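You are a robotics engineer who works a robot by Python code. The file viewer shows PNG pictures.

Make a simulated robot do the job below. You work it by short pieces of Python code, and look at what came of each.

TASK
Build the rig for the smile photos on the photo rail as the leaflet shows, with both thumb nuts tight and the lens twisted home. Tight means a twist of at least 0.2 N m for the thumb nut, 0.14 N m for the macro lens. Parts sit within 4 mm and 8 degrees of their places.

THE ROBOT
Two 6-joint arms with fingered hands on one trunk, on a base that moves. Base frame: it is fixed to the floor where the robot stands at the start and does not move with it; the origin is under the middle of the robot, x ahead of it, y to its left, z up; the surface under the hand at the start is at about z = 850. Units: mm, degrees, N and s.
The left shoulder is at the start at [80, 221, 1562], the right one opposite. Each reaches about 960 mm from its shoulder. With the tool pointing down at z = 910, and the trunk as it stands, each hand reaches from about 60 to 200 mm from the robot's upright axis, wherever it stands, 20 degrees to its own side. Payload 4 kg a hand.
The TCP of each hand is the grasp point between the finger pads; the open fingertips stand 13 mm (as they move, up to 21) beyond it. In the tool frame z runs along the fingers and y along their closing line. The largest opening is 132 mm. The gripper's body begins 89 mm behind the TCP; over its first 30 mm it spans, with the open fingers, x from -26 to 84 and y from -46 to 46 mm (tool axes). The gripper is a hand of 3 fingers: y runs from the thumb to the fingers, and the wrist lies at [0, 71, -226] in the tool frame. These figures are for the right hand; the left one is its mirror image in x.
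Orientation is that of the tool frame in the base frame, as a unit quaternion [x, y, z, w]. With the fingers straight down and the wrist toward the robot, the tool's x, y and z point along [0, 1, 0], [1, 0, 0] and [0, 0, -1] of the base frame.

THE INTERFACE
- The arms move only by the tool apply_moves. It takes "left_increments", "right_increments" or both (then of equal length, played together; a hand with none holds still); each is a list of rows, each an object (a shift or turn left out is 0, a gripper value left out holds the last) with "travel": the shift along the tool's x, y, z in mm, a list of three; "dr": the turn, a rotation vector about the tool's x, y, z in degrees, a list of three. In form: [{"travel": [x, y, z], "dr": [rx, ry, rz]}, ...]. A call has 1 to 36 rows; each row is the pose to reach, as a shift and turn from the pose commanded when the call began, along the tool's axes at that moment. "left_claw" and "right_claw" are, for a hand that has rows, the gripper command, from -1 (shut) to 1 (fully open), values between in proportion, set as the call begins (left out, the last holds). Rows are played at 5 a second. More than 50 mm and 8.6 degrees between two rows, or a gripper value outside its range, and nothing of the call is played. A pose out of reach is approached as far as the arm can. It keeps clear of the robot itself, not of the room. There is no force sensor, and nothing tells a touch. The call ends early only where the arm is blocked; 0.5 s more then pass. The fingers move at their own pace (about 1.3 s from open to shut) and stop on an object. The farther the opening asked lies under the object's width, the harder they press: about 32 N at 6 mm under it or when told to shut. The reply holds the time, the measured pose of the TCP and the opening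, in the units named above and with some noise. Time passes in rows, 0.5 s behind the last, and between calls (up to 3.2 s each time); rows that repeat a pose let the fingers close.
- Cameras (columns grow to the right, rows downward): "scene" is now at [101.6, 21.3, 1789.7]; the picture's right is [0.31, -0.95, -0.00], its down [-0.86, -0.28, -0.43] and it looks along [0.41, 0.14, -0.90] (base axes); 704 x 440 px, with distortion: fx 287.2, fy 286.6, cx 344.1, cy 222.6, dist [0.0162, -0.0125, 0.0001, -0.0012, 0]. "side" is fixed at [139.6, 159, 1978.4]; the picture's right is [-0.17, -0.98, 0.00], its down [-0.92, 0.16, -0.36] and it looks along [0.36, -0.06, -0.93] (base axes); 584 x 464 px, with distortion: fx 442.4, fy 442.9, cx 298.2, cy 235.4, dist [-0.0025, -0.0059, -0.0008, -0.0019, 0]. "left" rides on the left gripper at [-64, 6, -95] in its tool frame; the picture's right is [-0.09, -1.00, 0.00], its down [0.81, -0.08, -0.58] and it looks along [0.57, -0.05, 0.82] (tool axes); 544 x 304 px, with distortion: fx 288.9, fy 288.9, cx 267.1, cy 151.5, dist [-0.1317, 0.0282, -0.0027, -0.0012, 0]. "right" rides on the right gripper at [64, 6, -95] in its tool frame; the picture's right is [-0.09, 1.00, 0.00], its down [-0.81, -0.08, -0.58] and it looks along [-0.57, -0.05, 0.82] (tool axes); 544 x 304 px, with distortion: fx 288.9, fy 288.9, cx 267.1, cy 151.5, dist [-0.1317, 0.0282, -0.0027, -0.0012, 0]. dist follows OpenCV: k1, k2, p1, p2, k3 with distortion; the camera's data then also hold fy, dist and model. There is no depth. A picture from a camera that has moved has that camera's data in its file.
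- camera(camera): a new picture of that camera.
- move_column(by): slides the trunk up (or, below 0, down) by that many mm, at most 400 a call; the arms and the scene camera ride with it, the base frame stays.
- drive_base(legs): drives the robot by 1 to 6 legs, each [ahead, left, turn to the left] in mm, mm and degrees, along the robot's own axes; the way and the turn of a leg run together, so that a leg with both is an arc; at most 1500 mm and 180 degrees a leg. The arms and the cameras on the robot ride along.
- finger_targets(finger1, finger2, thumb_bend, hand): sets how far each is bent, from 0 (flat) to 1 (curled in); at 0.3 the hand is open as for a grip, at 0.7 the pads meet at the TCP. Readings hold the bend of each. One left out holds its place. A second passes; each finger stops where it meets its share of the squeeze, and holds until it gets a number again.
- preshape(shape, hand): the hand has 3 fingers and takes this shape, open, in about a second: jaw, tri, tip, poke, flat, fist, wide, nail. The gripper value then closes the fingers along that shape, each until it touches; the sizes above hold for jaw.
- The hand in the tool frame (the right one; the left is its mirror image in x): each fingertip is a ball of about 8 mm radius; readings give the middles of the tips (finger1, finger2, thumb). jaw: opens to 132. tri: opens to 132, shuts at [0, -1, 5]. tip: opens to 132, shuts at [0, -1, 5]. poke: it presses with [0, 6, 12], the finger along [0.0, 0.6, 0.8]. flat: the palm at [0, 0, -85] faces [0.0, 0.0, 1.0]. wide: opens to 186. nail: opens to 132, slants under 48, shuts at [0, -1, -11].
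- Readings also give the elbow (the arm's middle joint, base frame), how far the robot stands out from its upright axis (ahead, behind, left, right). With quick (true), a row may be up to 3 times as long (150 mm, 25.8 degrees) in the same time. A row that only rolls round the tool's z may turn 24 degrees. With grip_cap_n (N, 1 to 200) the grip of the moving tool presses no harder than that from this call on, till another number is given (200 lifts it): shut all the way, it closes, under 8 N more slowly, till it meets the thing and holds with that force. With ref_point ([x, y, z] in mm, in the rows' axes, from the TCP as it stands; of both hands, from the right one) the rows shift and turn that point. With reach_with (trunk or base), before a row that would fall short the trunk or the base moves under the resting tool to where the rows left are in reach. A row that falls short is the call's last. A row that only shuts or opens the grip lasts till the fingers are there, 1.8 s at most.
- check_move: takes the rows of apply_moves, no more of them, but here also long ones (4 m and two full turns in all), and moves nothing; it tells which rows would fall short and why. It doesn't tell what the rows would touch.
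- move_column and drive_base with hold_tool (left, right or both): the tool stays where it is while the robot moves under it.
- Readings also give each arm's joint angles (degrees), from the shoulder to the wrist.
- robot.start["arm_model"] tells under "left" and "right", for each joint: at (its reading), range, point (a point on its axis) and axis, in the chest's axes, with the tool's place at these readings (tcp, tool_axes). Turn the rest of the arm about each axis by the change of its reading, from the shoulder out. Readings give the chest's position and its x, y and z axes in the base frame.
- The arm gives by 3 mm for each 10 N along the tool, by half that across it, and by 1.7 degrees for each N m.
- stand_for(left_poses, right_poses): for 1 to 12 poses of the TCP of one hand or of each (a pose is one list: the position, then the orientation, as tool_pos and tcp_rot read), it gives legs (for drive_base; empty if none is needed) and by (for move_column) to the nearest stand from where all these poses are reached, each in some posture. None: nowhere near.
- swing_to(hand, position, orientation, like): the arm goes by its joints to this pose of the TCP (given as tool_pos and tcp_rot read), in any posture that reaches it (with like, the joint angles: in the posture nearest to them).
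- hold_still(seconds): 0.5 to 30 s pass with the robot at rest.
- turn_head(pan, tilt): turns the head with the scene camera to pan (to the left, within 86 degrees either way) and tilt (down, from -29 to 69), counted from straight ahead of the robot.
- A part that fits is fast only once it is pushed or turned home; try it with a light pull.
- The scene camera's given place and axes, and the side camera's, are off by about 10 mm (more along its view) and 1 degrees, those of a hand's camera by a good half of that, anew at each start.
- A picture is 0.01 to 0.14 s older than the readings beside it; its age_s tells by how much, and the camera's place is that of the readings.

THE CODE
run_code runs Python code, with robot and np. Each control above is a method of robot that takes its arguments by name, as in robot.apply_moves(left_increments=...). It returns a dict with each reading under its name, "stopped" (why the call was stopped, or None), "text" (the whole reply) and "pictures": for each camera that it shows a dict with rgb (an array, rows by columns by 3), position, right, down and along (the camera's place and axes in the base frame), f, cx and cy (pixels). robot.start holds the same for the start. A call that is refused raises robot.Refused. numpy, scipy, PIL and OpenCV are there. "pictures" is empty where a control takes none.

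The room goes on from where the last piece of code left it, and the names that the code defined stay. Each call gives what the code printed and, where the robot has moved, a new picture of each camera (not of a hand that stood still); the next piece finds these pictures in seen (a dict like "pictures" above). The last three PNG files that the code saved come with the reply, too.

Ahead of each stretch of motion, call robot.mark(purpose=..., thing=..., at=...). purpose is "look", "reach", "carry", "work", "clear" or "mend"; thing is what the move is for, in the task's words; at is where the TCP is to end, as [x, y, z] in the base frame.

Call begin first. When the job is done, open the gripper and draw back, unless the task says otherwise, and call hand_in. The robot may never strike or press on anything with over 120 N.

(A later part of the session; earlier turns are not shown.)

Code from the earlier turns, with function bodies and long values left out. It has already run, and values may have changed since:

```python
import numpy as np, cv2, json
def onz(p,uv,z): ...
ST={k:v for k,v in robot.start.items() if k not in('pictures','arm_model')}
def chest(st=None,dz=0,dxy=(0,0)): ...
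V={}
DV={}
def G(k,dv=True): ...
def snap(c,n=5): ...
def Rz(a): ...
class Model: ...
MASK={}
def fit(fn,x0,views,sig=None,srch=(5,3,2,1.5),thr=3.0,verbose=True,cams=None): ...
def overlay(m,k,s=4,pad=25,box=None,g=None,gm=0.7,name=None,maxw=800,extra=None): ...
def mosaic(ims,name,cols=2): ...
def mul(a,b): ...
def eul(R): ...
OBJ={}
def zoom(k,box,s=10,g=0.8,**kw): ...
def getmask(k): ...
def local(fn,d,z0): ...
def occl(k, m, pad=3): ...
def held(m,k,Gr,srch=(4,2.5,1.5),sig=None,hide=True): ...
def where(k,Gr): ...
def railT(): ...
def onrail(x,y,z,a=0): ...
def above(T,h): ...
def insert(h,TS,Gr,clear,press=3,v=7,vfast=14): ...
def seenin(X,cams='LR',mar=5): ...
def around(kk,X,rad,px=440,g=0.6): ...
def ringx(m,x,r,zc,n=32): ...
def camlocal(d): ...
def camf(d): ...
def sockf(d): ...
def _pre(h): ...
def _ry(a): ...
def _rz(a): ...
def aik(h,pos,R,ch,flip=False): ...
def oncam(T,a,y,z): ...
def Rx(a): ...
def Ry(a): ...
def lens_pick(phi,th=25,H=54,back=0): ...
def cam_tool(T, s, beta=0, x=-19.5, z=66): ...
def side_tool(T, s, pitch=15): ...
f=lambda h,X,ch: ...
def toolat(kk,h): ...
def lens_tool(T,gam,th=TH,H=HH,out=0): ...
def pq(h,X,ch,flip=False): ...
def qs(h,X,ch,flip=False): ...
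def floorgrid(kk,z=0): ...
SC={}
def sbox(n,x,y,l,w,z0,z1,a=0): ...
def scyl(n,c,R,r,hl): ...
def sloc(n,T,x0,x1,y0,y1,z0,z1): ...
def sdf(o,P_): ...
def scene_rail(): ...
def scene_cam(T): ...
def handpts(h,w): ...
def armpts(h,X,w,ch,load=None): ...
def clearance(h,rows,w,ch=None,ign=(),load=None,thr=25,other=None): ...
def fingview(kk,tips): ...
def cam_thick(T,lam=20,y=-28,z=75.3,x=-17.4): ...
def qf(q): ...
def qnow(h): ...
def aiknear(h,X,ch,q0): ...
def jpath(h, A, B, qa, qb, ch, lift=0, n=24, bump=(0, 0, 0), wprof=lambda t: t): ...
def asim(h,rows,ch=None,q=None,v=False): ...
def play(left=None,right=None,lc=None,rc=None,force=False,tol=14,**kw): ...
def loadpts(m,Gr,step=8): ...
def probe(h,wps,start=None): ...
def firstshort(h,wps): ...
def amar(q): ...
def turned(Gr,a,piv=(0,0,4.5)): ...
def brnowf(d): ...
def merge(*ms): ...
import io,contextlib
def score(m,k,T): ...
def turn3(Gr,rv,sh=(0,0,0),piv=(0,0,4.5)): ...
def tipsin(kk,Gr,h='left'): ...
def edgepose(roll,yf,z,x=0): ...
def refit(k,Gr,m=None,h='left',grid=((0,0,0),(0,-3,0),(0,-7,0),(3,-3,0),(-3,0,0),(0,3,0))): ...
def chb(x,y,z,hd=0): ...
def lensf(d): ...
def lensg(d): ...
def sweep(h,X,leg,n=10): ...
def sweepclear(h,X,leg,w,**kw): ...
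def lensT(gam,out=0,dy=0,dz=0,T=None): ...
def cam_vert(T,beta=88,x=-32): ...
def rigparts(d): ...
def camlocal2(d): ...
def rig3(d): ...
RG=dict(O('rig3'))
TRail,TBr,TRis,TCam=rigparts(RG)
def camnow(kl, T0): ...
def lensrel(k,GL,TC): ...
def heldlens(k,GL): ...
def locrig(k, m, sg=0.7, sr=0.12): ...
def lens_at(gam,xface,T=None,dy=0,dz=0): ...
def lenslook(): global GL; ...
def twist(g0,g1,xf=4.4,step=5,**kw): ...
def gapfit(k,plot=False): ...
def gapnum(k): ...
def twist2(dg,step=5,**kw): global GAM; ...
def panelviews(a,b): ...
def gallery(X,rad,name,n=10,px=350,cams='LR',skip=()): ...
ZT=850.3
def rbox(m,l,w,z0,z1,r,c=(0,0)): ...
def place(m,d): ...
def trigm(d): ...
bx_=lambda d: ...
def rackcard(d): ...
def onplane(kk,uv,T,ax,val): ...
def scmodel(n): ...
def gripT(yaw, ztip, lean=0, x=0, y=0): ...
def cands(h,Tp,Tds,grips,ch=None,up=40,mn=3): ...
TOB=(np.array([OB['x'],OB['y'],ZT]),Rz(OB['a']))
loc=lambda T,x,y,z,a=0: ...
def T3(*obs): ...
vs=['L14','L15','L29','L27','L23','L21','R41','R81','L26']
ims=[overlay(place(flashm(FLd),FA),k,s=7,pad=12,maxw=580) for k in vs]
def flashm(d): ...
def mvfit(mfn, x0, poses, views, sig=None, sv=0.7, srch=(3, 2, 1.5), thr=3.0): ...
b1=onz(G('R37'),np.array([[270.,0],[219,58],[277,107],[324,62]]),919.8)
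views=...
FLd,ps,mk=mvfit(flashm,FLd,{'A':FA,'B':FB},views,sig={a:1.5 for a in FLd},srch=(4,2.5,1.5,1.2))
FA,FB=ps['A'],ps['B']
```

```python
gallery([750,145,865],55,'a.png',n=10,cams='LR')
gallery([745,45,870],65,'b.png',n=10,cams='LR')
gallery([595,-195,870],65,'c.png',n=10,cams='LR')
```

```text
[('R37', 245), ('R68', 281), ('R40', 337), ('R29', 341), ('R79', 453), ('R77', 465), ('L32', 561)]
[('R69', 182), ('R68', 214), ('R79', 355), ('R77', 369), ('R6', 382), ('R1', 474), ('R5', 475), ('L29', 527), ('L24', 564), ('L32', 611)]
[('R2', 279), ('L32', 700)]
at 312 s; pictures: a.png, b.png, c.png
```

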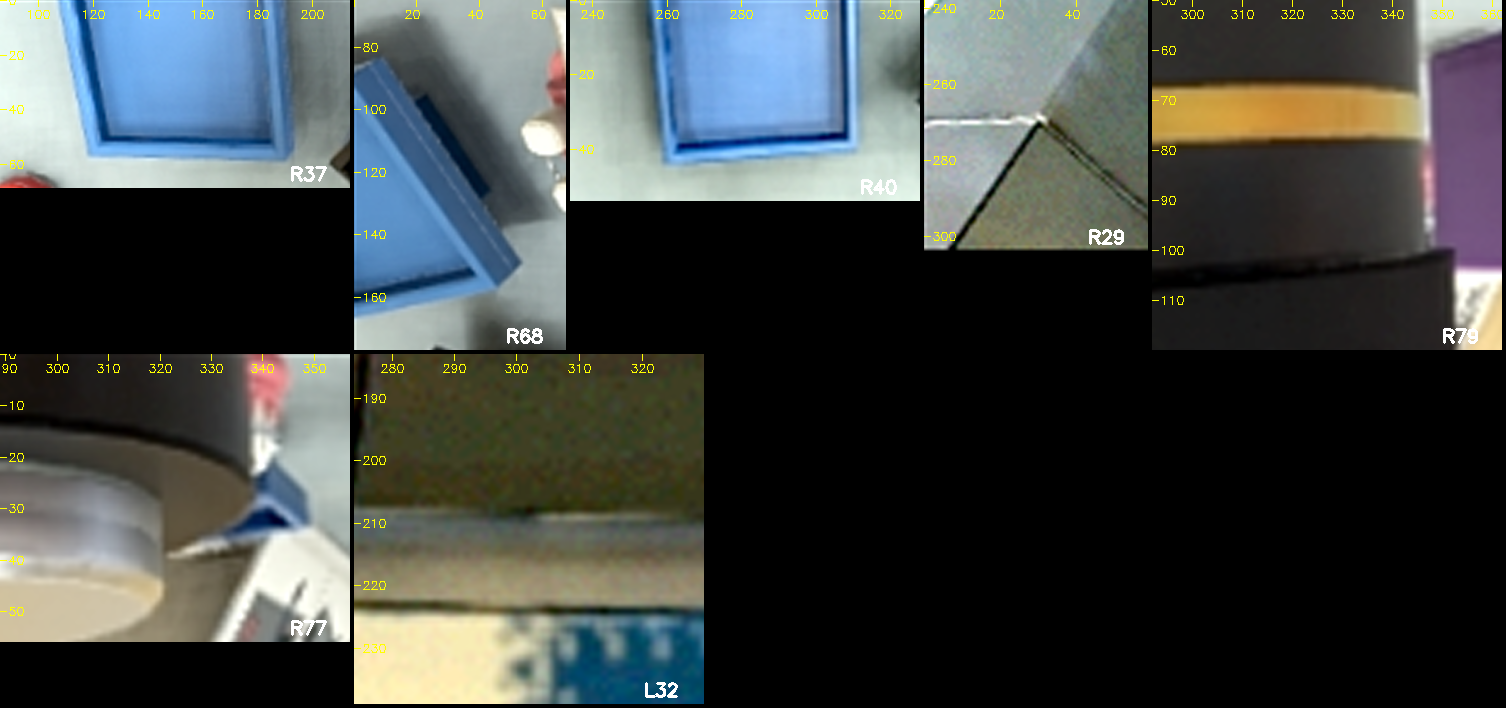

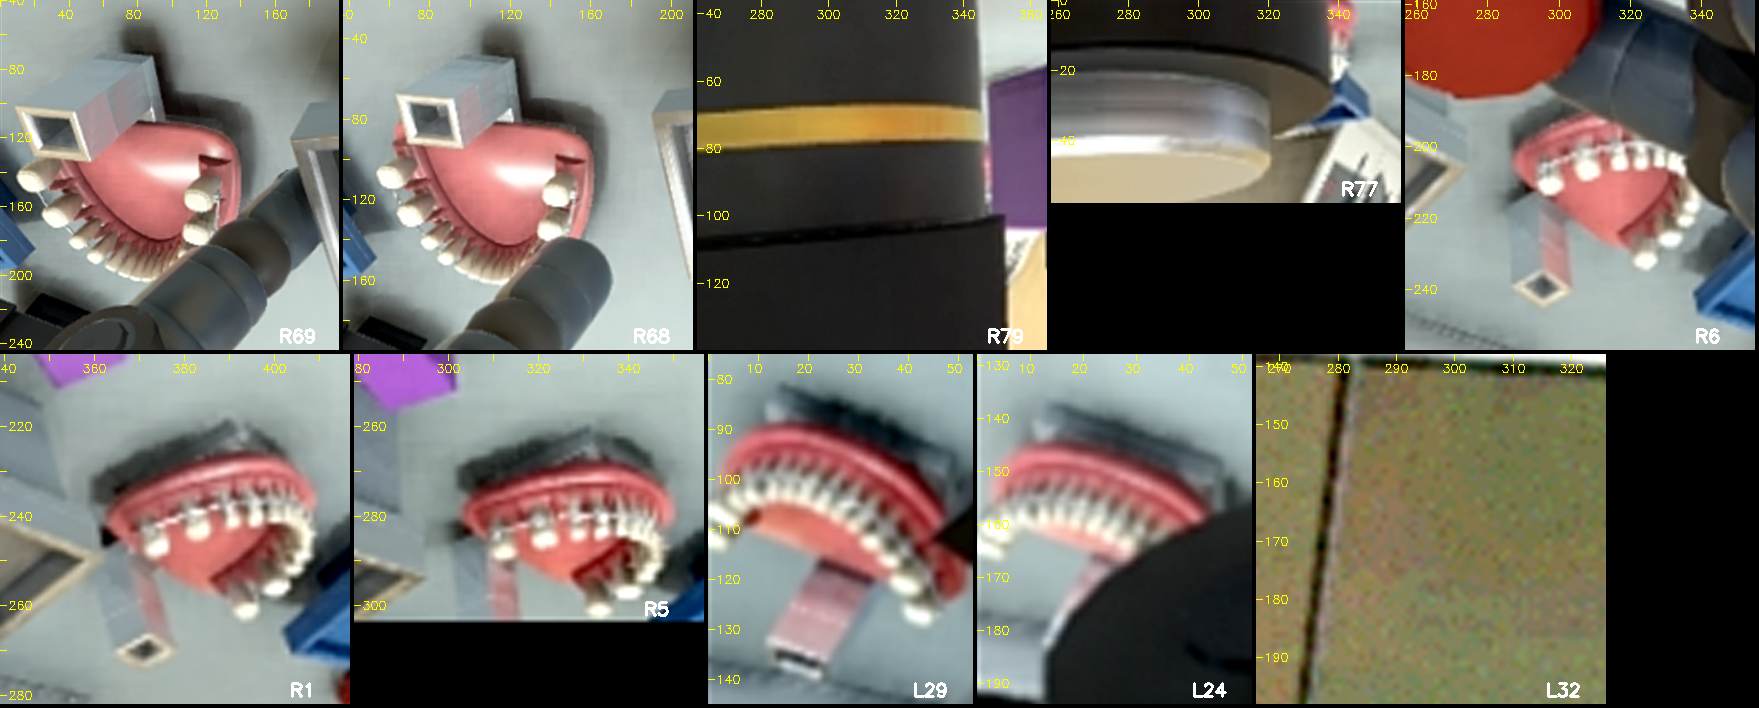

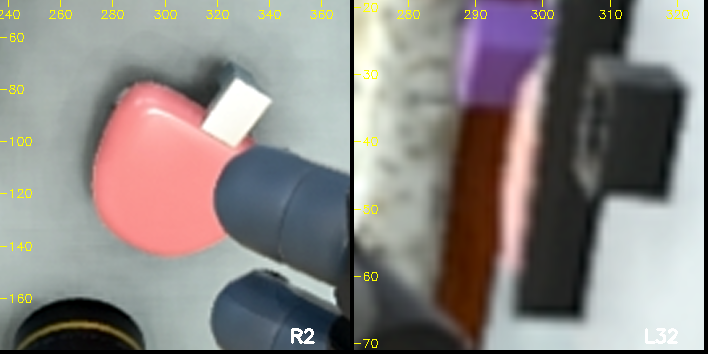

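```python
ks=snap('S',9); print(ks)
ims=[zoom(ks,(240,90,340,225),7,g=0.8),zoom(ks,(335,100,465,270),5.6,g=0.8)]
mosaic(ims,'a.png',2)
print({k:(v[1].round(),v[3].round(),round(np.degrees(np.arctan2(v[2][1,0],v[2][0,0])))) for k,v in SC.items()})
print(OBJ.keys())
```

```text
S17
{'table': (array([648., 165., 835.]), array([302., 518.,  15.]), 3), 'wall': (array([ 400.,  755., 1250.]), array([1000.,   50., 1250.]), 3), 'backwall': (array([1010.,    0., 1250.]), array([  50., 1500., 1250.]), 3), 'counter': (array([ 690., -865.,  461.]), array([310., 500., 461.]), 3), 'leaflet': (array([801., 460., 976.]), array([208., 150.,  12.]), -89), 'wedge': (array([820., 460., 900.]), array([ 85., 205.,  50.]), 1), 'rail': (array([458., 129., 858.]), array([268.,  84.,   7.]), -76), 'clamp': (array([408., 332., 874.]), array([34., 24.,  9.]), -76), 'msock': (array([499., -43., 875.]), array([14., 14., 10.]), -76), 'bgslot': (array([ 516., -114.,  876.]), array([ 6., 74., 10.]), -76), 'bracket': (array([438., 209., 869.]), array([ 22., 147.,   4.]), -76), 'sockF': (array([560., 238., 879.]), array([18., 18., 14.]), -76), 'nutF': (array([477., 218., 877.]), array([15., 15., 12.]), -76), 'sockN': (array([317., 179., 879.]), array([18., 18., 14.]), -76), 'nutN': (array([399., 199., 877.]), array([15., 15., 12.]), -76), 'riser': (array([408., 332., 896.]), array([34., 24., 32.]), -76), 'cam': (array([396., 349., 967.]), array([23., 59., 39.]), -76), 'hump': (array([ 403.,  355., 1010.]), array([28., 25., 12.]), -76), 'shoe': (array([ 404.,  350., 1024.]), array([13., 13.,  6.]), -76), 'qr': (array([408., 332., 923.]), array([30., 20.,  5.]), -76), 'ring': (array([410., 324., 971.]), array([34.,  4.]), 129), 'flashA': (array([495., 490., 884.]), array([31., 31., 33.]), 0), 'flashB': (array([675.,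 155., 884.]), array([31., 31., 33.]), 0), 'postA': (array([400., 530., 884.]), array([14., 14., 34.]), 0), 'postC': (array([ 465., -185.,  884.]), array([14., 14., 34.]), 0), 'trigger': (array([643., 360., 870.]), array([20., 20., 20.]), 0), 'stage': (array([750., 145., 870.]), array([38., 38., 20.]), 0), 'ljaw': (array([745.,  45., 870.]), array([42., 42., 20.]), 0), 'hinge': (array([790.,  35., 883.]), array([11., 11., 32.]), 0), 'ujaw': (array([ 585., -195.,  873.]), array([40., 40., 22.]), 0), 'P1': (array([670., -58., 869.]), array([20., 20., 18.]), 0), 'obat': (array([ 470., -315.,  876.]), array([25., 25., 24.]), 0), 'postB': (array([ 783., -242.,  884.]), array([10., 10., 33.]), 19), 'P2': (array([ 596., -295.,  868.]), array([16., 11., 18.]), -24), 'rack': (array([ 853., -245.,  882.]), array([ 18., 108.,  30.]), 3), 'bgrack': (array([880.,  15., 913.]), array([18., 80., 62.]), 3)}
dict_keys(['br0', 'rail', 'p2', 'pB', 'nutL', 'nutR', 'br1', 'rig', 'railonly', 'riser', 'cam'])
at 312 s; pictures: a.png
```

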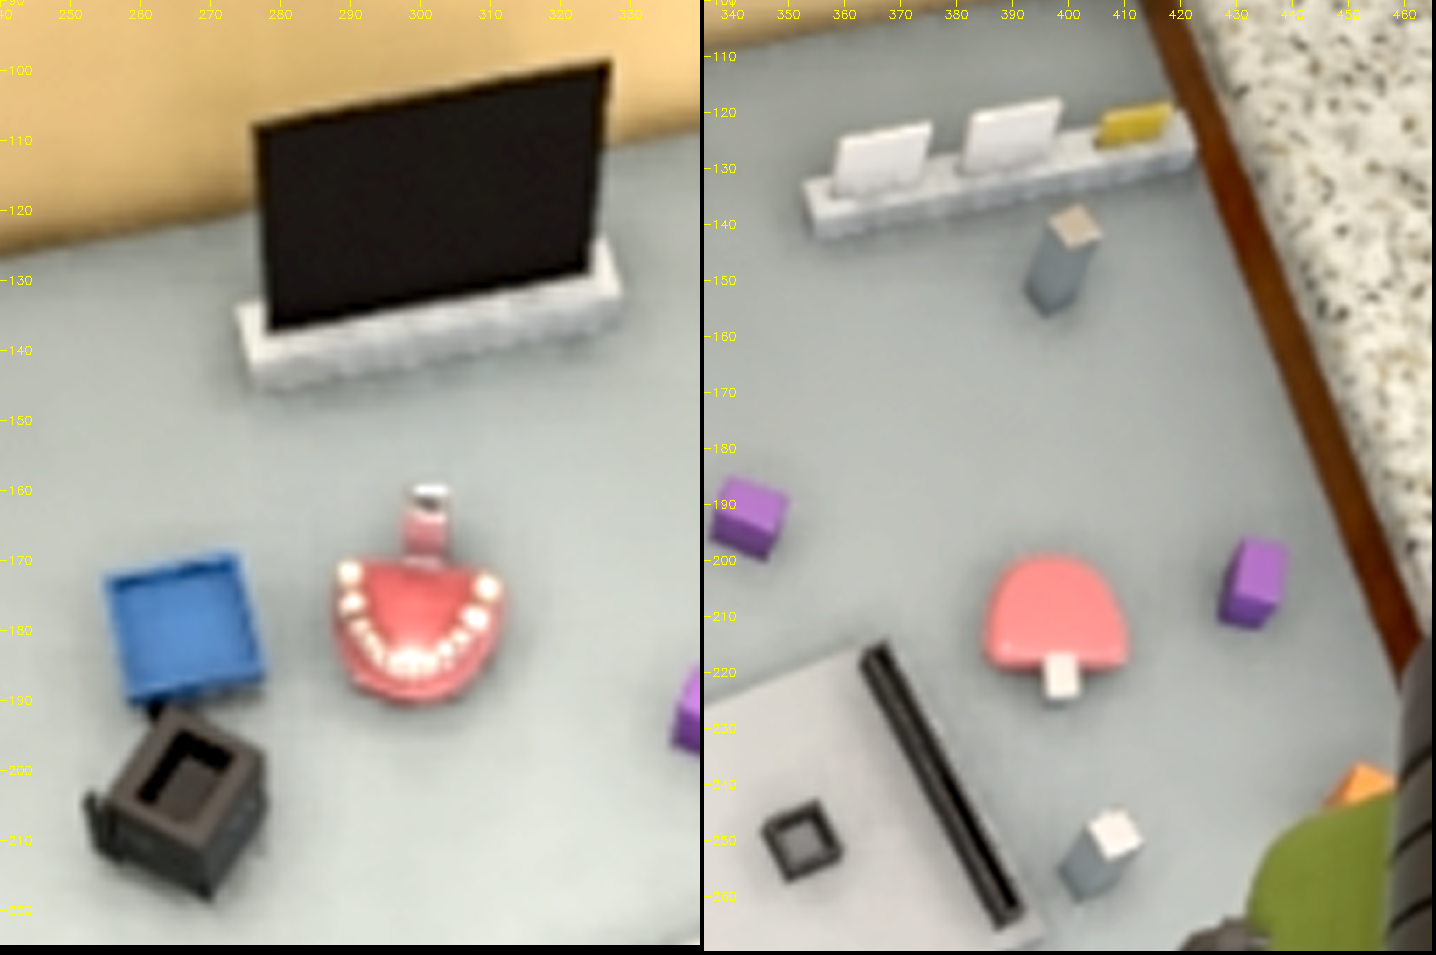

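```python
g=G('S17')
f=lambda uv,z:onz(g,np.array(uv,float),z).round(1)
print('stage',f([[254.7,172],[274,168.7],[278,187],[258.5,190.5]],880))
print('ljaw hinge',f([[301.3,161]],910),'front',f([[299.5,190]],868),'molars',f([[290,171.5],[309.7,173.7]],888))
print('ujaw',f([[398.5,220.5]],892),f([[385.3,218.5],[410.3,218.5],[397,199]],878))
print('P1',f([[339.5,185.2],[349.7,188.2],[346.5,195],[336.5,192]],885.7))
print('postC',f([[409,244.5],[413,249.5],[407.5,252.7],[403.3,247.5]],917.3))
print('dif',f([[359.5,124.5],[375.5,122]],907),f([[382.7,120.2],[398.5,118]],907))
print('difb',f([[358.3,135],[374,132.2]],867),f([[381.2,131.2],[396.8,128.3]],867))
print('bg bottom',f([[278,137.5],[324,129]],868),'top',f([[276,107.8],[327,98.7]],965))
print('rack',f([[273.6,133.8],[276,141.5],[328.7,132],[327,124]],868))
gallery([400,530,885],45,'a.png',n=5,cams='LR'); gallery([465,-185,885],45,'b.png',n=5,cams='LR'); gallery([855,-205,885],80,'c.png',n=10,cams='LR')
```

```text
stage [[774.6 179.9 880. ]
 [776.  124.4 880. ]
 [716.6 121.8 880. ]
 [714.9 177.1 880. ]]
ljaw hinge [[770.3  46.6 910. ]] front [[703.4  63.1 868. ]] molars [[755.1  81.4 888. ]
 [738.9  27.9 888. ]]
ujaw [[ 557.2 -182.2  892. ]] [[ 574.2 -152.5  878. ]
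 [ 562.8 -219.7  878. ]
 [ 626.  -198.2  878. ]]
P1 [[690.7 -47.9 885.7]
 [676.8 -74.1 885.7]
 [657.8 -61.  885.7]
 [671.4 -35.6 885.7]]
postC [[ 478.2 -184.8  917.3]
 [ 463.3 -191.4  917.3]
 [ 457.2 -175.4  917.3]
 [ 472.7 -168.3  917.3]]
dif [[ 862.9 -140.   907. ]
 [ 863.5 -187.6  907. ]] [[ 866.1 -209.6  907. ]
 [ 865.8 -256.8  907. ]]
difb [[ 853.9 -139.5  867. ]
 [ 855.7 -187.7  867. ]] [[ 855.5 -209.6  867. ]
 [ 857.7 -258.   867. ]]
bg bottom [[884.4  97.  868. ]
 [890.8 -42.7 868. ]] top [[916.8  93.1 965. ]
 [923.3 -52.5 965. ]]
rack [[899.3 108.  868. ]
 [871.8 104.9 868. ]
 [878.2 -54.6 868. ]
 [906.7 -54.9 868. ]]
[('L14', 279), ('L27', 285), ('L26', 297), ('L30', 330), ('R81', 594)]
[('R5', 223), ('R0', 260)]
[('R79', 222), ('R6', 413), ('R2', 438), ('L32', 857)]
at 312 s; pictures: a.png, b.png, c.png
```

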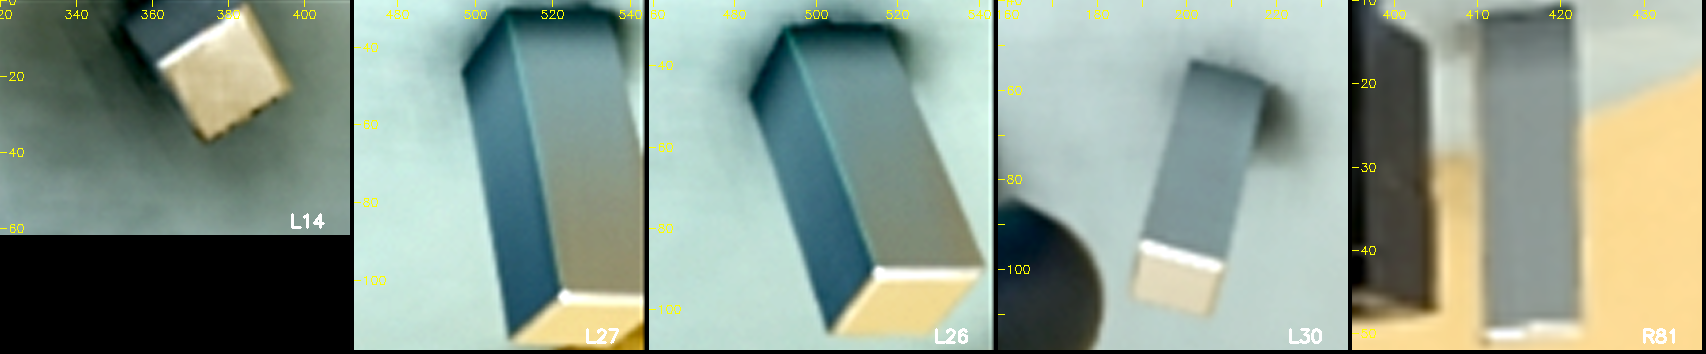

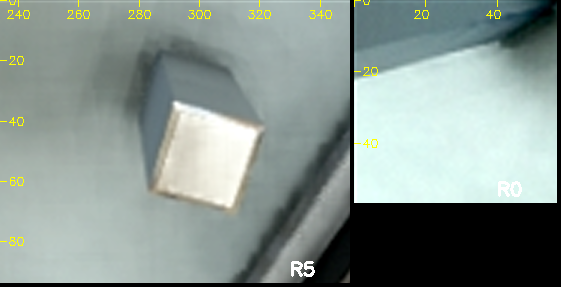

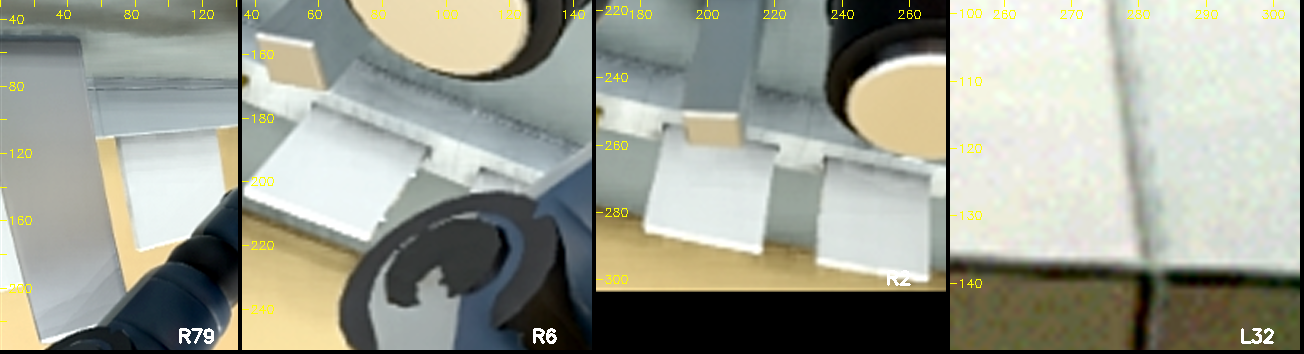

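```python
mPost=Model().box((0,0),20,20,0,67)
pa=onz(G('L14'),np.array([[361.,18],[383,1.5],[397,23],[374,38]]),917.3); print(pa)
PA=dict(x=pa[:,0].mean(),y=pa[:,1].mean(),a=np.degrees(np.arctan2(*(pa[2]-pa[1])[1::-1])))
d,ps,mk=mvfit(lambda d:Model().box((0,0),d['w'],d['w'],0,d['h']),dict(w=20.,h=67.),{'P':PA},{k:'P' for k in['L14','L27','L26','L30','R81']},sig=dict(w=.5,h=1))
PA=ps['P']; ims=[overlay(mk(k),k,s=6,pad=10,maxw=350) for k in['L14','L27','L26','L30','R81']]
PC=fit(lambda d:place(mPost,d),dict(x=467.8,y=-180,a=22.),['R5','S17'],srch=(4,2.5,1.5))
ims+=[overlay(place(mPost,PC),k,s=6,pad=10,maxw=350) for k in['R5','S17']]
mosaic(ims,'a.png',5)
def difm(d): return Model().box((0,0),d['t'],d['w'],2,d['h'])
rackm=Model().box((0,0),24,215,0,17)
def difs(d): return merge(place(difm(d),dict(x=d['x1'],y=d['y1'],a=3)),place(difm(d),dict(x=d['x2'],y=d['y2'],a=3)),place(rackm,dict(x=d['rx'],y=d['ry'],a=3)))
DF=dict(t=3.,w=48.,h=68.,x1=856.,y1=-163.6,x2=858.,y2=-233.8,rx=858.,ry=-228.)
mosaic([overlay(difs(DF),k,s=6,pad=10,maxw=850) for k in['R79','R6','R2','S17']],'b.png',2)
```

```text
[[394.66 521.16 917.3 ]
 [384.52 537.66 917.3 ]
 [401.27 548.41 917.3 ]
 [410.96 530.93 917.3 ]]
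w=19.91(0.11) h=66.55(0.26) Px=397.25(0.37) Py=535.33(0.41) Pa=29.61(0.43) | n {'L14': (42, 46), 'L27': (97, 97), 'L26': (107, 108), 'L30': (54, 54), 'R81': (53, 53)} med 0.17

x=465.43(0.16) y=-180.65(0.21) a=19.32(1.46) | n {'R5': (65, 74)} med 0.53
at 312 s; pictures: a.png, b.png
```

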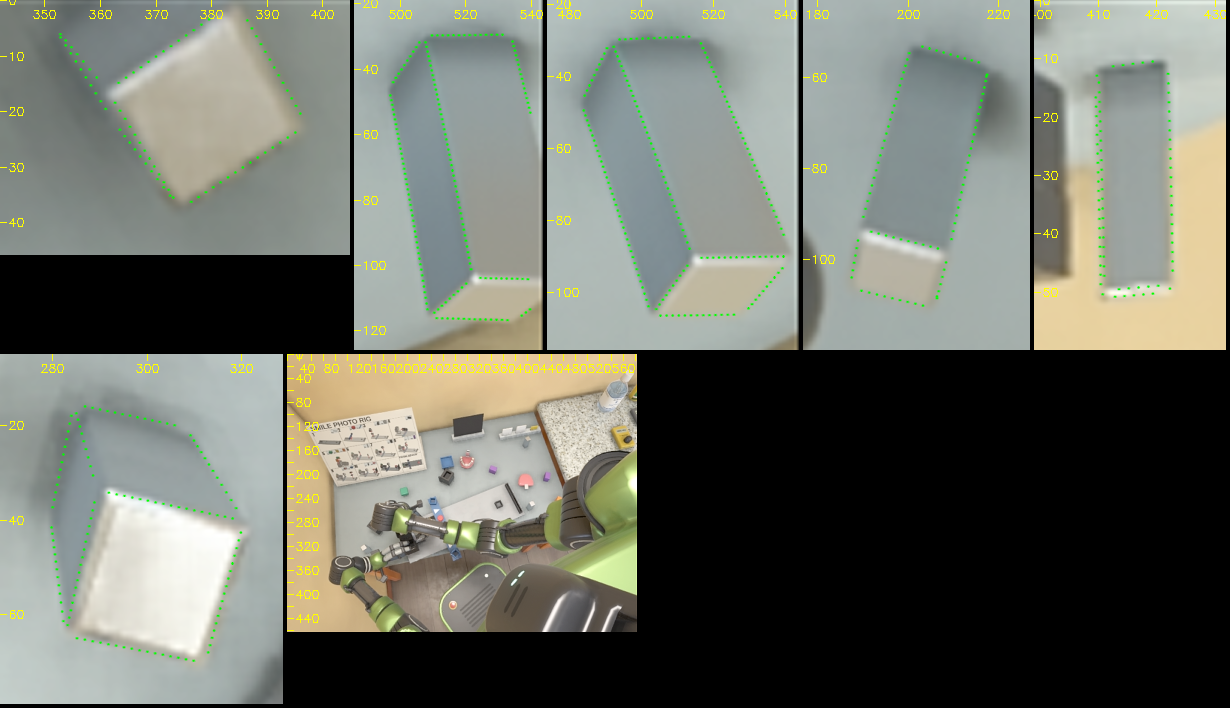

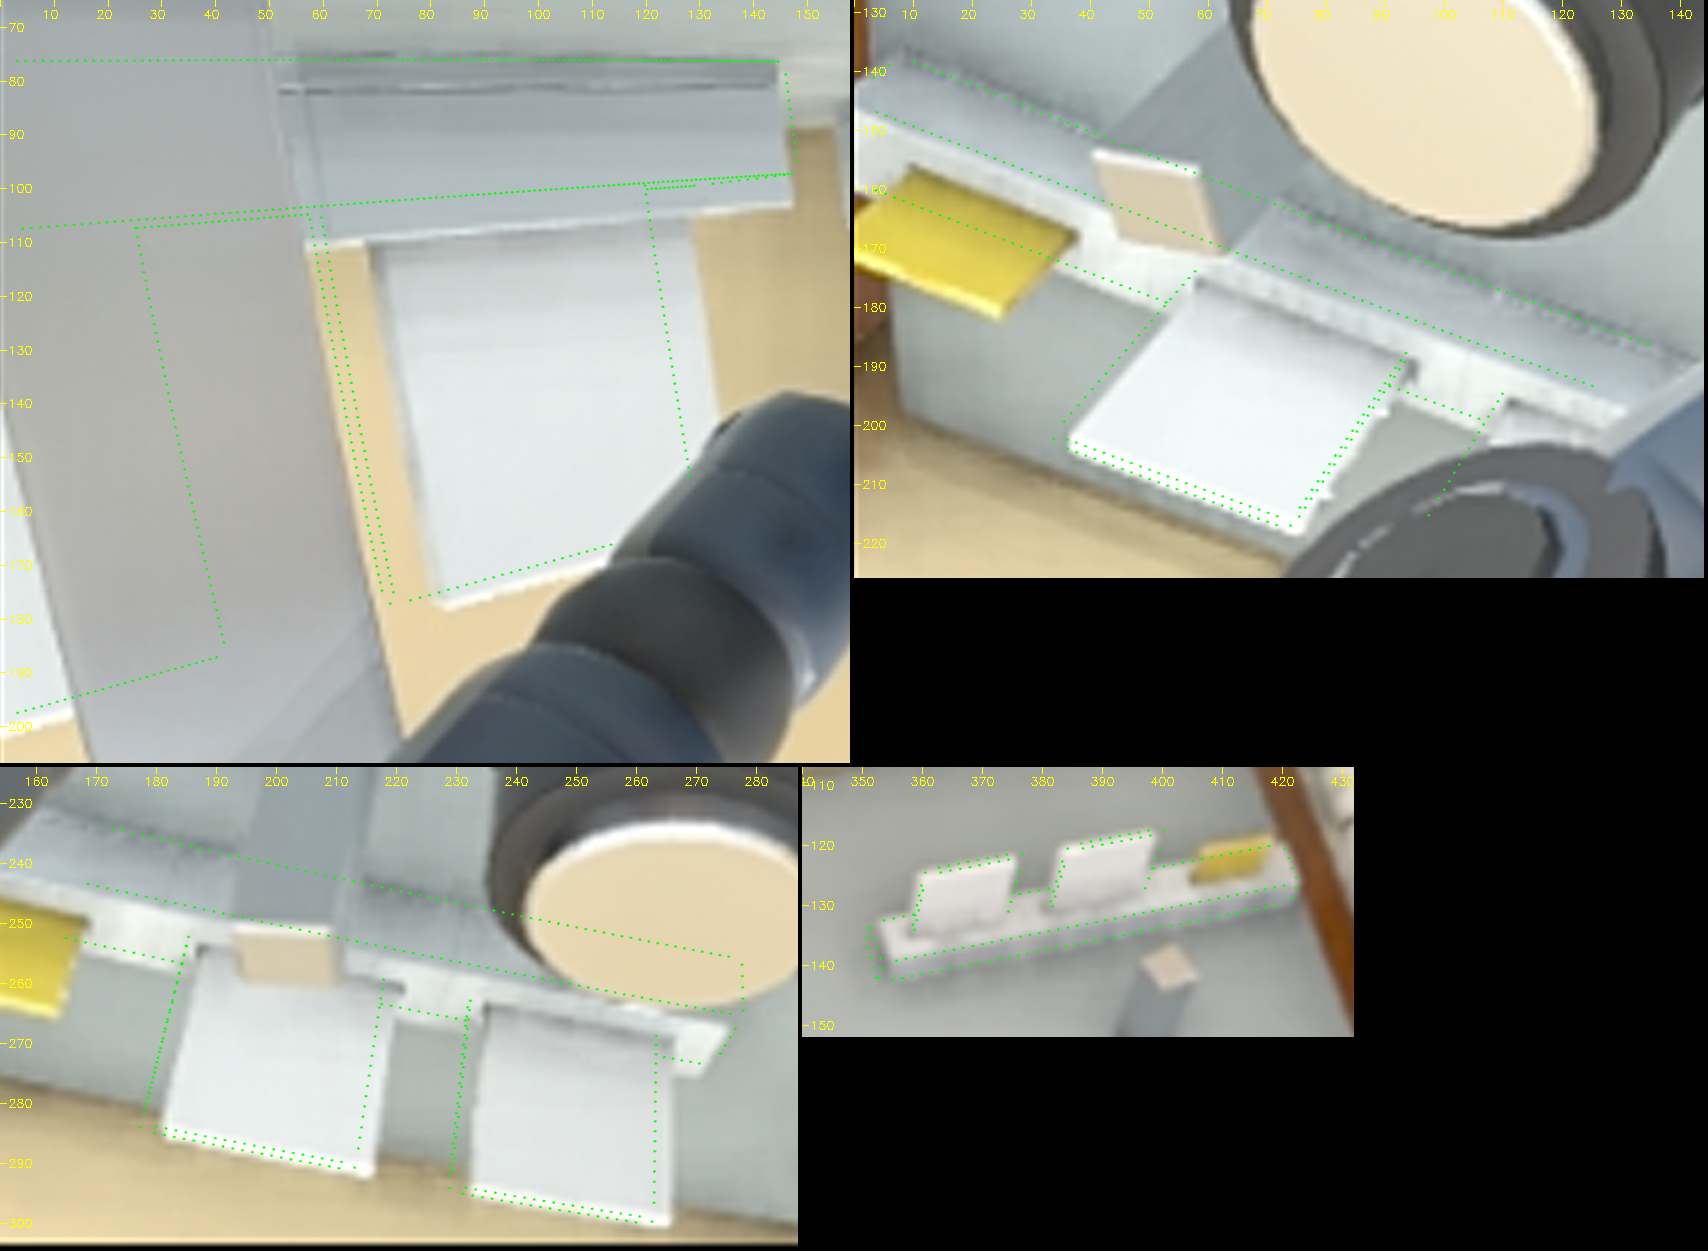

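```python
P3=lambda x,y,a,z=ZT:(np.array([x,y,z],float),Rz(a))
print(TBr[0],eul(TBr[1]),RG)
sockN=loc(TBr,0,-125,0,24.7); sockF=loc(TBr,0,125,0,-24.7); print(sockN[0],sockF[0])
zs=lambda T,z:(np.r_[T[0][:2],z],T[1])
TM=zs(loc(TRail,259.4,0,0),866.); TBG=zs(loc(TRail,332.4,0,0,90),866.)
TN=zs(sockN,874.); TF=zs(sockF,874.)
FN=zs(sockN,874+67-16.); FF=zs(sockF,874+67-16.)
TASK={
 'obat':(TOB,[loc(TCam,-19.4,-51.5,52,a) for a in(0,180)],[(0,45),(180,45)]),
 'card':(P3(862.9,-302,93,854.5),[loc(TCam,-19.4,42,74,a) for a in(0,180)],[(90,35),(270,35)]),
 'trig':(P3(632.8,363.2,6.4),[loc(TCam,-19.2,0,104,a) for a in(0,90,180,270)],[(a,21) for a in(0,90,180,270)]),
 'pA>N':(P3(**PA),[loc(TN,0,0,0,a) for a in(0,90,180,270)],[(a,55) for a in(0,90,180,270)]),
 'pA>F':(P3(**PA),[loc(TF,0,0,0,a) for a in(0,90,180,270)],[(a,55) for a in(0,90,180,270)]),
 'pC>N':(P3(**PC),[loc(TN,0,0,0,a) for a in(0,90,180,270)],[(a,55) for a in(0,90,180,270)]),
 'pC>M':(P3(**PC),[loc(TM,0,0,0,a) for a in(0,90,180,270)],[(a,55) for a in(0,90,180,270)]),
 'pB>F':(P3(783.4,-242.3,19.4),[loc(TF,0,0,0,a) for a in(0,90,180,270)],[(a,55) for a in(0,90,180,270)]),
 'pB>M':(P3(783.4,-242.3,19.4),[loc(TM,0,0,0,a) for a in(0,90,180,270)],[(a,55) for a in(0,90,180,270)]),
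 'fA>N':(P3(**FA),[FN],[(a,52) for a in(90,270)]),
 'fB>F':(P3(**FB),[FF],[(a,52) for a in(90,270)]),
 'fA>F':(P3(**FA),[FF],[(a,52) for a in(90,270)]),
 'fB>N':(P3(**FB),[FN],[(a,52) for a in(90,270)]),
 'd1>N':(P3(856,-160,3,854.3),[loc(FN,23,0,21,a) for a in(0,180)],[(0,58),(180,58)]),
 'd2>F':(P3(859,-230,3,854.3),[loc(FF,23,0,21,a) for a in(0,180)],[(0,58),(180,58)]),
 'P1>F':(P3(674,-54.6,62),[loc(FF,-2,0,46,a) for a in(90,270)],[(a,31) for a in(0,90,180,270)]),
 'P2>N':(P3(595.8,-294.8,-24.4),[loc(FN,-2,0,46,a) for a in(90,270)],[(a,31) for a in(0,90,180,270)]),
 'stage':(P3(745.5,151,2),[zs(loc(TM,0,0,0,a),917) for a in(0,90,180,270)],[(a,25) for a in(0,90,180,270)]),
 'ljaw':(P3(735,55,165),[zs(loc(TM,0,0,0,180),941)],[(90,18),(270,18)]),
 'ujaw':(P3(592,-190,-10),[zs(loc(TM,0,0,0,180),975)],[(90,25),(270,25)]),
 'bg':(P3(888,27,93,854.3),[loc(TBG,0,0,0,a) for a in(0,180)],[(90,135),(270,135)]),
}
def options(name,ch,hands=('left','right'),up=45):
    Tp,Tds,gs=TASK[name]; out=[]
    for h in hands:
        for yaw,zt in gs:
            Gt=gripT(yaw,zt); Xp=mul(Tp,Gt); qp=aik(h,*Xp,ch); mp=min(amar(qp),amar(aik(h,*above(Xp,up),ch)))
            if mp<-5: continue
            for i,Td in enumerate(Tds):
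                Xd=mul(Td,Gt); qd=aik(h,*Xd,ch); md=min(amar(qd),amar(aik(h,*above(Xd,up),ch)))
                if md>=-5: out.append((min(mp,md),h,yaw,i,qp,qd))
    return sorted(out,key=lambda a:-a[0])
import time; t0=time.time()
res=[]
for bx,by,hd in [(54,56,30),(90,56,30),(90,56,15),(90,56,0),(90,0,15),(90,0,0),(90,-50,0),(90,-50,15),(90,100,0),(90,100,-15),(90,50,-15),(30,50,0),(30,0,15)]:
    tab={}
    for z in(1400,1460,1528,1587):
        ch=chb(bx,by,z,hd)
        for n in TASK:
            o=options(n,ch); tab[n,z]=o[0][0] if o else -9
    print((bx,by,hd),' '.join('%s:%s'%(n,''.join('#' if tab[n,z]>=6 else '+' if tab[n,z]>=2 else '.' for z in(1400,1460,1528,1587))) for n in TASK))
print(time.time()-t0)
```

```text
[438.5 207.2   0. ] [-75.43   0.     0.  ] {'x': np.float64(438.18254444293734), 'y': np.float64(208.74312478894768), 'a': np.float64(283.5645763981196), 'bx': np.float64(1.5776914392748562), 'by': np.float64(-0.05810878311707638), 'ba': np.float64(1.0078403435358576), 'rx': np.float64(-126.57049990313361), 'ry': np.float64(0.022242104731998797), 'rz': np.float64(866.2115460112653), 'cx': np.float64(-126.60635104755539), 'cy': np.float64(-0.13559579552946127), 'cz': np.float64(917.688669497421), 'ca': np.float64(0.134298707908971), 'cp': np.float64(0.29158858385996594), 'cr': np.float64(-0.13719181374320125)}
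[317.52 175.75   0.  ] [559.47 238.65   0.  ]
(54, 56, 30) obat:.+## card:##.. trig:###. pA>N:#### pA>F:#### pC>N:###+ pC>M:###+ pB>F:#### pB>M:..## fA>N:.### fB>F:..## fA>F:###. fB>N:..## d1>N:.++# d2>F:###. P1>F:#### P2>N:.### stage:..+# ljaw:.... ujaw:.... bg:..++
(90, 56, 30) obat:.### card:+##. trig:###. pA>N:+### pA>F:#### pC>N:+### pC>M:#### pB>F:#### pB>M:..+# fA>N:.### fB>F:..+# fA>F:+##. fB>N:..+# d1>N:.++# d2>F:#### P1>F:#### P2>N:.+## stage:#.+# ljaw:.... ujaw:.... bg:..+.
(90, 56, 15) obat:.+## card:##.. trig:##.. pA>N:#### pA>F:#+## pC>N:+### pC>M:#### pB>F:#### pB>M:..## fA>N:+### fB>F:..#+ fA>F:##.. fB>N:..#+ d1>N:.... d2>F:+##. P1>F:#### P2>N:.### stage:###. ljaw:.... ujaw:#... bg:...+
(90, 56, 0) obat:.### card:#... trig:.... pA>N:.+## pA>F:.+## pC>N:+### pC>M:#### pB>F:###+ pB>M:.+#+ fA>N:#.## fB>F:.#.. fA>F:#... fB>N:.#.. d1>N:.... d2>F:++.. P1>F:#### P2>N:.+## stage:#### ljaw:#+.. ujaw:+#.. bg:....
(90, 0, 15) obat:.### card:###. trig:#..+ pA>N:.### pA>F:+### pC>N:.### pC>M:#### pB>F:#### pB>M:#### fA>N:#.## fB>F:.##+ fA>F:#++# fB>N:.##. d1>N:.... d2>F:.... P1>F:#### P2>N:+### stage:###. ljaw:+##. ujaw:#### bg:....
(90, 0, 0) obat:#### card:+#.. trig:...# pA>N:..## pA>F:+### pC>N:+### pC>M:#### pB>F:#### pB>M:#### fA>N:..++ fB>F:#... fA>F:..++ fB>N:#... d1>N:.... d2>F:.... P1>F:#### P2>N:#### stage:#### ljaw:##.. ujaw:+### bg:#...
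(90, -50, 0) obat:#### card:.... trig:..+# pA>N:..## pA>F:#### pC>N:..## pC>M:#### pB>F:###. pB>M:#### fA>N:.... fB>F:...+ fA>F:.... fB>N:...+ d1>N:.... d2>F:.... P1>F:#### P2>N:#### stage:###. ljaw:##.. ujaw:+### bg:##..
(90, -50, 15) obat:...+ card:.++. trig:.+## pA>N:.+## pA>F:#### pC>N:.+## pC>M:#### pB>F:#### pB>M:#### fA>N:..++ fB>F:##+. fA>F:.+++ fB>N:##.. d1>N:.... d2>F:.... P1>F:#### P2>N:#### stage:##.. ljaw:###. ujaw:##+# bg:....
(90, 100, 0) obat:.+## card:#... trig:##.. pA>N:#+## pA>F:#.## pC>N:#### pC>M:#### pB>F:###. pB>M:..#. fA>N:+#+# fB>F:.++. fA>F:##.. fB>N:.++. d1>N:.... d2>F:##.. P1>F:#### P2>N:.+## stage:###. ljaw:#... ujaw:+#.. bg:....
(90, 100, -15) obat:+### card:.... trig:.... pA>N:..+# pA>F:..## pC>N:#### pC>M:#### pB>F:##.. pB>M:.... fA>N:+..+ fB>F:+... fA>F:#... fB>N:+..+ d1>N:.... d2>F:.... P1>F:#### P2>N:..## stage:#### ljaw:+#.. ujaw:.##. bg:##..
(90, 50, -15) obat:#### card:.... trig:.... pA>N:..## pA>F:.+## pC>N:#### pC>M:#### pB>F:##.. pB>M:.+.. fA>N:.... fB>F:.... fA>F:.... fB>N:.... d1>N:.... d2>F:.... P1>F:#### P2>N:+### stage:#### ljaw:+##. ujaw:.### bg:###.
(30, 50, 0) obat:+### card:.... trig:.... pA>N:.### pA>F:.### pC>N:#### pC>M:#### pB>F:##.. pB>M:.+.. fA>N:.+## fB>F:.... fA>F:.... fB>N:.... d1>N:.... d2>F:.... P1>F:#### P2>N:++## stage:##+. ljaw:.... ujaw:#... bg:....
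(30, 0, 15) obat:+### card:#... trig:...+ pA>N:+### pA>F:+### pC>N:+### pC>M:#### pB>F:###. pB>M:+##. fA>N:.### fB>F:+#.. fA>F:.++# fB>N:+#.. d1>N:.... d2>F:.... P1>F:#### P2>N:+### stage:++.. ljaw:.+.. ujaw:..++ bg:....
1.402634859085083
at 312 s; pictures: none, as the robot has not moved
```

```python
c0=chest(); print(c0[0],ST['robot x, y, heading'])
def showopt(n,ch,mx=4):
    for m_,h,yaw,i,qp,qd in options(n,ch)[:mx]: print('  %-6s m%3d %-5s yaw%3d v%d'%(n,m_,h,yaw,i),qp.round().astype(int).tolist(),'->',qd.round().astype(int).tolist())
for z in(1475,1500,1528):
    ch=(np.r_[c0[0][:2],z],c0[1]); print('z',z)
    for n in['obat','card','trig','pA>N','pA>F','pC>N','pC>M','pB>F','pB>M','fA>N','fB>F','d1>N','d2>F','P1>F','P2>N']: showopt(n,ch,3)
```

```text
-38, -90, -115]
  pC>N   m 14 left  yaw180 v0 [-82, 47, 30, -41, -68, -96] -> [-42, -17, 122, 25, -73, 141]
  pC>M   m 24 left  yaw 90 v1 [-73, 36, 51, 22, -52, 144] -> [-59, 25, 71, 30, -69, 128]
  pC>M   m 24 left  yaw 90 v2 [-73, 36, 51, 22, -52, 144] -> [-70, 26, 69, -33, -72, -123]
  pC>M   m 14 left  yaw180 v0 [-82, 47, 30, -41, -68, -96] -> [-59, 25, 71, 30, -69, 128]
  pB>F   m 28 right yaw 90 v3 [39, 24, 69, -36, -75, -114] -> [-10, 5, 100, 26, -74, 140]
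  pB>F   m 28 right yaw180 v2 [49, 21, 75, 27, -65, 136] -> [-10, 5, 100, 26, -74, 140]
  pB>F   m 24 right yaw 90 v2 [39, 24, 69, -36, -75, -114] -> [-23, 8, 96, -35, -85, -120]
  pB>M   m  0 right yaw180 v0 [49, 21, 75, 27, -65, 136] -> [4, -16, 120, -42, -108, -90]
  pB>M   m  0 right yaw 90 v1 [39, 24, 69, -36, -75, -114] -> [4, -16, 120, -42, -108, -90]
  pB>M   m  0 right yaw270 v3 [50, 42, 39, 31, -107, 52] -> [4, -16, 120, -42, -108, -90]
  fA>N   m 11 left  yaw270 v0 [-11, 11, 89, -20, -64, -148] -> [-62, -11, 125, -38, -97, -120]
  fA>N   m  7 right yaw270 v0 [-39, 31, 59, -17, -52, -153] -> [-52, -22, 134, -26, -81, -140]
  fB>F   m  0 right yaw270 v0 [6, 23, 71, 38, -110, 71] -> [-23, 10, 103, -35, -91, -124]
  d1>N   m  3 right yaw180 v1 [37, 29, 64, 8, -53, 167] -> [-24, -17, 135, 40, -102, 119]
  d2>F   m 11 right yaw180 v1 [44, 32, 58, 14, -52, 158] -> [-8, 5, 113, 26, -86, 144]
  P1>F   m 23 right yaw 90 v1 [19, 1, 97, -26, -67, -137] -> [-10, 8, 109, 25, -85, 145]
  P1>F   m 14 right yaw180 v0 [33, 4, 93, 37, -80, 114] -> [-23, 11, 105, -35, -94, -126]
  P2>N   m  7 right yaw 90 v1 [49, 5, 92, -40, -99, -90] -> [-29, -16, 134, 38, -99, 123]
  P2>N   m  5 right yaw270 v0 [68, 7, 90, 40, -104, 84] -> [-29, -16, 134, 38, -99, 123]
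  P2>N   m -2 right yaw180 v0 [60, -6, 104, 4, -58, 174] -> [-53, -20, 137, -26, -86, -142]
z 1500
  obat   m  9 right yaw  0 v0 [60, -9, 105, -40, -100, -88] -> [-39, 4, 112, 22, -81, 149]
  obat   m  3 right yaw180 v1 [85, -7, 103, 40, -106, 81] -> [-39, 4, 112, 22, -81, 149]
  card   m 17 right yaw 90 v1 [51, 42, 33, 24, -39, 142] -> [-42, 15, 100, -33, -90, -129]
  trig   m 21 right yaw180 v2 [-24, 32, 48, -35, -55, -118] -> [-33, 10, 109, 25, -87, 145]
  trig   m 21 right yaw270 v1 [-13, 33, 46, 38, -58, 112] -> [-33, 10, 109, 25, -87, 145]
  trig   m 13 right yaw180 v1 [-24, 32, 48, -35, -55, -118] -> [-46, 13, 106, -35, -96, -128]
  pA>N   m 19 right yaw180 v2 [-50, 42, 36, -37, -55, -114] -> [-29, -20, 120, 38, -86, 111]
  pA>N   m 19 right yaw270 v1 [-41, 41, 37, 37, -55, 116] -> [-29, -20, 120, 38, -86, 111]
  pA>N   m 17 right yaw180 v1 [-50, 42, 36, -37, -55, -114] -> [-52, -24, 123, -28, -70, -134]
  pA>F   m 21 right yaw270 v0 [-41, 41, 37, 37, -55, 116] -> [-23, 8, 93, -36, -82, -117]
  pA>F   m 21 right yaw270 v1 [-41, 41, 37, 37, -55, 116] -> [-10, 5, 97, 26, -70, 138]
  pA>F   m 20 right yaw180 v1 [-50, 42, 36, -37, -55, -114] -> [-23, 8, 93, -36, -82, -117]
  pC>N   m 21 left  yaw 90 v1 [-73, 37, 44, 24, -47, 141] -> [-42, -17, 118, 25, -69, 139]
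  pC>N   m 21 left  yaw 90 v2 [-73, 37, 44, 24, -47, 141] -> [-62, -13, 115, -38, -87, -112]
  pC>N   m  6 right yaw180 v1 [63, -28, 122, 33, -70, 122] -> [-52, -24, 123, -28, -70, -134]
  pC>M   m 26 left  yaw 90 v1 [-73, 37, 44, 24, -47, 141] -> [-59, 25, 66, 31, -65, 126]
  pC>M   m 26 left  yaw 90 v2 [-73, 37, 44, 24, -47, 141] -> [-70, 26, 65, -34, -68, -120]
  pC>M   m  3 right yaw180 v0 [63, -28, 122, 33, -70, 122] -> [4, -16, 116, -41, -105, -87]
  pB>F   m 30 right yaw 90 v3 [39, 25, 65, -37, -72, -112] -> [-10, 5, 97, 26, -70, 138]
  pB>F   m 30 right yaw180 v2 [49, 21, 70, 28, -61, 134] -> [-10, 5, 97, 26, -70, 138]
  pB>F   m 27 right yaw 90 v2 [39, 25, 65, -37, -72, -112] -> [-23, 8, 93, -36, -82, -117]
  pB>M   m  3 right yaw 90 v1 [39, 25, 65, -37, -72, -112] -> [4, -16, 116, -41, -105, -87]
  pB>M   m  3 right yaw180 v0 [49, 21, 70, 28, -61, 134] -> [4, -16, 116, -41, -105, -87]
  pB>M   m  3 right yaw270 v3 [50, 46, 28, 30, -101, 49] -> [4, -16, 116, -41, -105, -87]
  fA>N   m 15 left  yaw270 v0 [-11, 11, 85, -21, -60, -146] -> [-62, -12, 122, -38, -94, -117]
  fA>N   m 10 right yaw270 v0 [-39, 32, 53, -18, -48, -151] -> [-52, -23, 130, -27, -77, -138]
  fB>F   m  2 right yaw270 v0 [6, 24, 66, 37, -107, 68] -> [-23, 9, 100, -35, -88, -122]
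  d1>N   m  4 right yaw180 v1 [37, 29, 59, 9, -48, 166] -> [-24, -19, 132, 39, -99, 116]
  d2>F   m 12 right yaw180 v1 [44, 33, 53, 15, -47, 157] -> [-8, 4, 110, 26, -83, 142]
  P1>F   m 24 right yaw 90 v1 [19, 1, 93, -27, -63, -135] -> [-10, 7, 106, 25, -81, 143]
  P1>F   m 18 right yaw180 v0 [33, 4, 89, 37, -77, 112] -> [-23, 10, 102, -35, -91, -124]
  P2>N   m 10 right yaw 90 v1 [49, 5, 88, -40, -96, -88] -> [-29, -18, 131, 38, -96, 120]
  P2>N   m  8 right yaw270 v0 [68, 7, 86, 40, -101, 81] -> [-29, -18, 131, 38, -96, 120]
  P2>N   m -2 right yaw180 v0 [60, -6, 100, 4, -54, 174] -> [-53, -22, 134, -27, -81, -140]
z 1528
  obat   m 13 right yaw  0 v0 [60, -9, 101, -40, -96, -85] -> [-39, 3, 108, 22, -77, 147]
  obat   m  6 right yaw180 v1 [85, -7, 99, 39, -102, 78] -> [-39, 3, 108, 22, -77, 147]
  trig   m 22 right yaw180 v2 [-24, 34, 38, -39, -49, -113] -> [-33, 9, 106, 25, -83, 143]
  trig   m 20 right yaw270 v1 [-13, 36, 35, 41, -52, 107] -> [-33, 9, 106, 25, -83, 143]
  trig   m 17 right yaw270 v0 [-13, 36, 35, 41, -52, 107] -> [-46, 11, 103, -35, -92, -126]
  pA>N   m 15 left  yaw270 v0 [-6, 12, 78, -40, -94, -86] -> [-62, -13, 110, -38, -83, -109]
  pA>N   m 15 left  yaw270 v3 [-6, 12, 78, -40, -94, -86] -> [-42, -18, 114, 26, -65, 137]
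  pA>N   m 11 left  yaw 90 v1 [11, 14, 76, 40, -97, 81] -> [-42, -18, 114, 26, -65, 137]
  pA>F   m 15 left  yaw270 v1 [-6, 12, 78, -40, -94, -86] -> [-42, 28, 59, -40, -89, -86]
  pA>F   m 14 left  yaw270 v3 [-6, 12, 78, -40, -94, -86] -> [-28, 30, 55, 39, -94, 77]
  pA>F   m 11 left  yaw 90 v1 [11, 14, 76, 40, -97, 81] -> [-28, 30, 55, 39, -94, 77]
  pC>N   m 18 left  yaw 90 v1 [-73, 40, 34, 27, -40, 136] -> [-42, -18, 114, 26, -65, 137]
  pC>N   m 18 left  yaw 90 v2 [-73, 40, 34, 27, -40, 136] -> [-62, -13, 110, -38, -83, -109]
  pC>N   m  6 right yaw180 v1 [63, -28, 117, 34, -66, 120] -> [-52, -24, 118, -29, -66, -132]
  pC>M   m 18 left  yaw 90 v1 [-73, 40, 34, 27, -40, 136] -> [-59, 26, 60, 33, -61, 123]
  pC>M   m 18 left  yaw 90 v2 [-73, 40, 34, 27, -40, 136] -> [-70, 27, 59, -35, -64, -117]
  pC>M   m  6 right yaw180 v0 [63, -28, 117, 34, -66, 120] -> [4, -16, 111, -40, -102, -84]
  pB>F   m 32 right yaw 90 v3 [39, 26, 58, -38, -68, -108] -> [-10, 4, 92, 27, -66, 136]
  pB>F   m 32 right yaw180 v2 [49, 22, 65, 29, -56, 131] -> [-10, 4, 92, 27, -66, 136]
  pB>F   m 31 right yaw 90 v2 [39, 26, 58, -38, -68, -108] -> [-23, 8, 88, -36, -78, -114]
  pB>M   m  7 right yaw180 v0 [49, 22, 65, 29, -56, 131] -> [4, -16, 111, -40, -102, -84]
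  pB>M   m  7 right yaw 90 v1 [39, 26, 58, -38, -68, -108] -> [4, -16, 111, -40, -102, -84]
  pB>M   m  4 right yaw 90 v3 [39, 26, 58, -38, -68, -108] -> [33, -15, 110, 40, -105, 80]
  fA>N   m 19 left  yaw270 v0 [-11, 11, 80, -22, -56, -144] -> [-62, -13, 118, -38, -90, -114]
  fA>N   m 14 right yaw270 v0 [-39, 34, 45, -20, -42, -149] -> [-52, -24, 126, -27, -73, -136]
  fB>F   m  5 right yaw270 v0 [6, 25, 60, 36, -102, 65] -> [-23, 8, 96, -36, -84, -119]
  d1>N   m  4 right yaw180 v1 [37, 30, 52, 10, -43, 165] -> [-24, -20, 128, 39, -95, 113]
  d2>F   m 14 right yaw180 v1 [44, 34, 45, 17, -42, 154] -> [-8, 3, 106, 26, -78, 140]
  P1>F   m 23 right yaw 90 v1 [19, 1, 88, -28, -59, -133] -> [-10, 6, 103, 25, -77, 141]
  P1>F   m 21 right yaw180 v0 [33, 5, 84, 38, -73, 109] -> [-23, 9, 99, -35, -87, -121]
  P1>F   m -1 right yaw  0 v1 [18, 17, 67, -32, -110, -54] -> [-23, 9, 99, -35, -87, -121]
  P2>N   m 13 right yaw 90 v1 [49, 6, 83, -40, -92, -85] -> [-29, -19, 127, 37, -92, 117]
  P2>N   m 11 right yaw270 v0 [68, 7, 81, 39, -97, 78] -> [-29, -19, 127, 37, -92, 117]
  P2>N   m -1 right yaw180 v0 [60, -6, 95, 5, -49, 173] -> [-52, -23, 130, -27, -77, -138]
at 312 s; pictures: none, as the robot has not moved
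```

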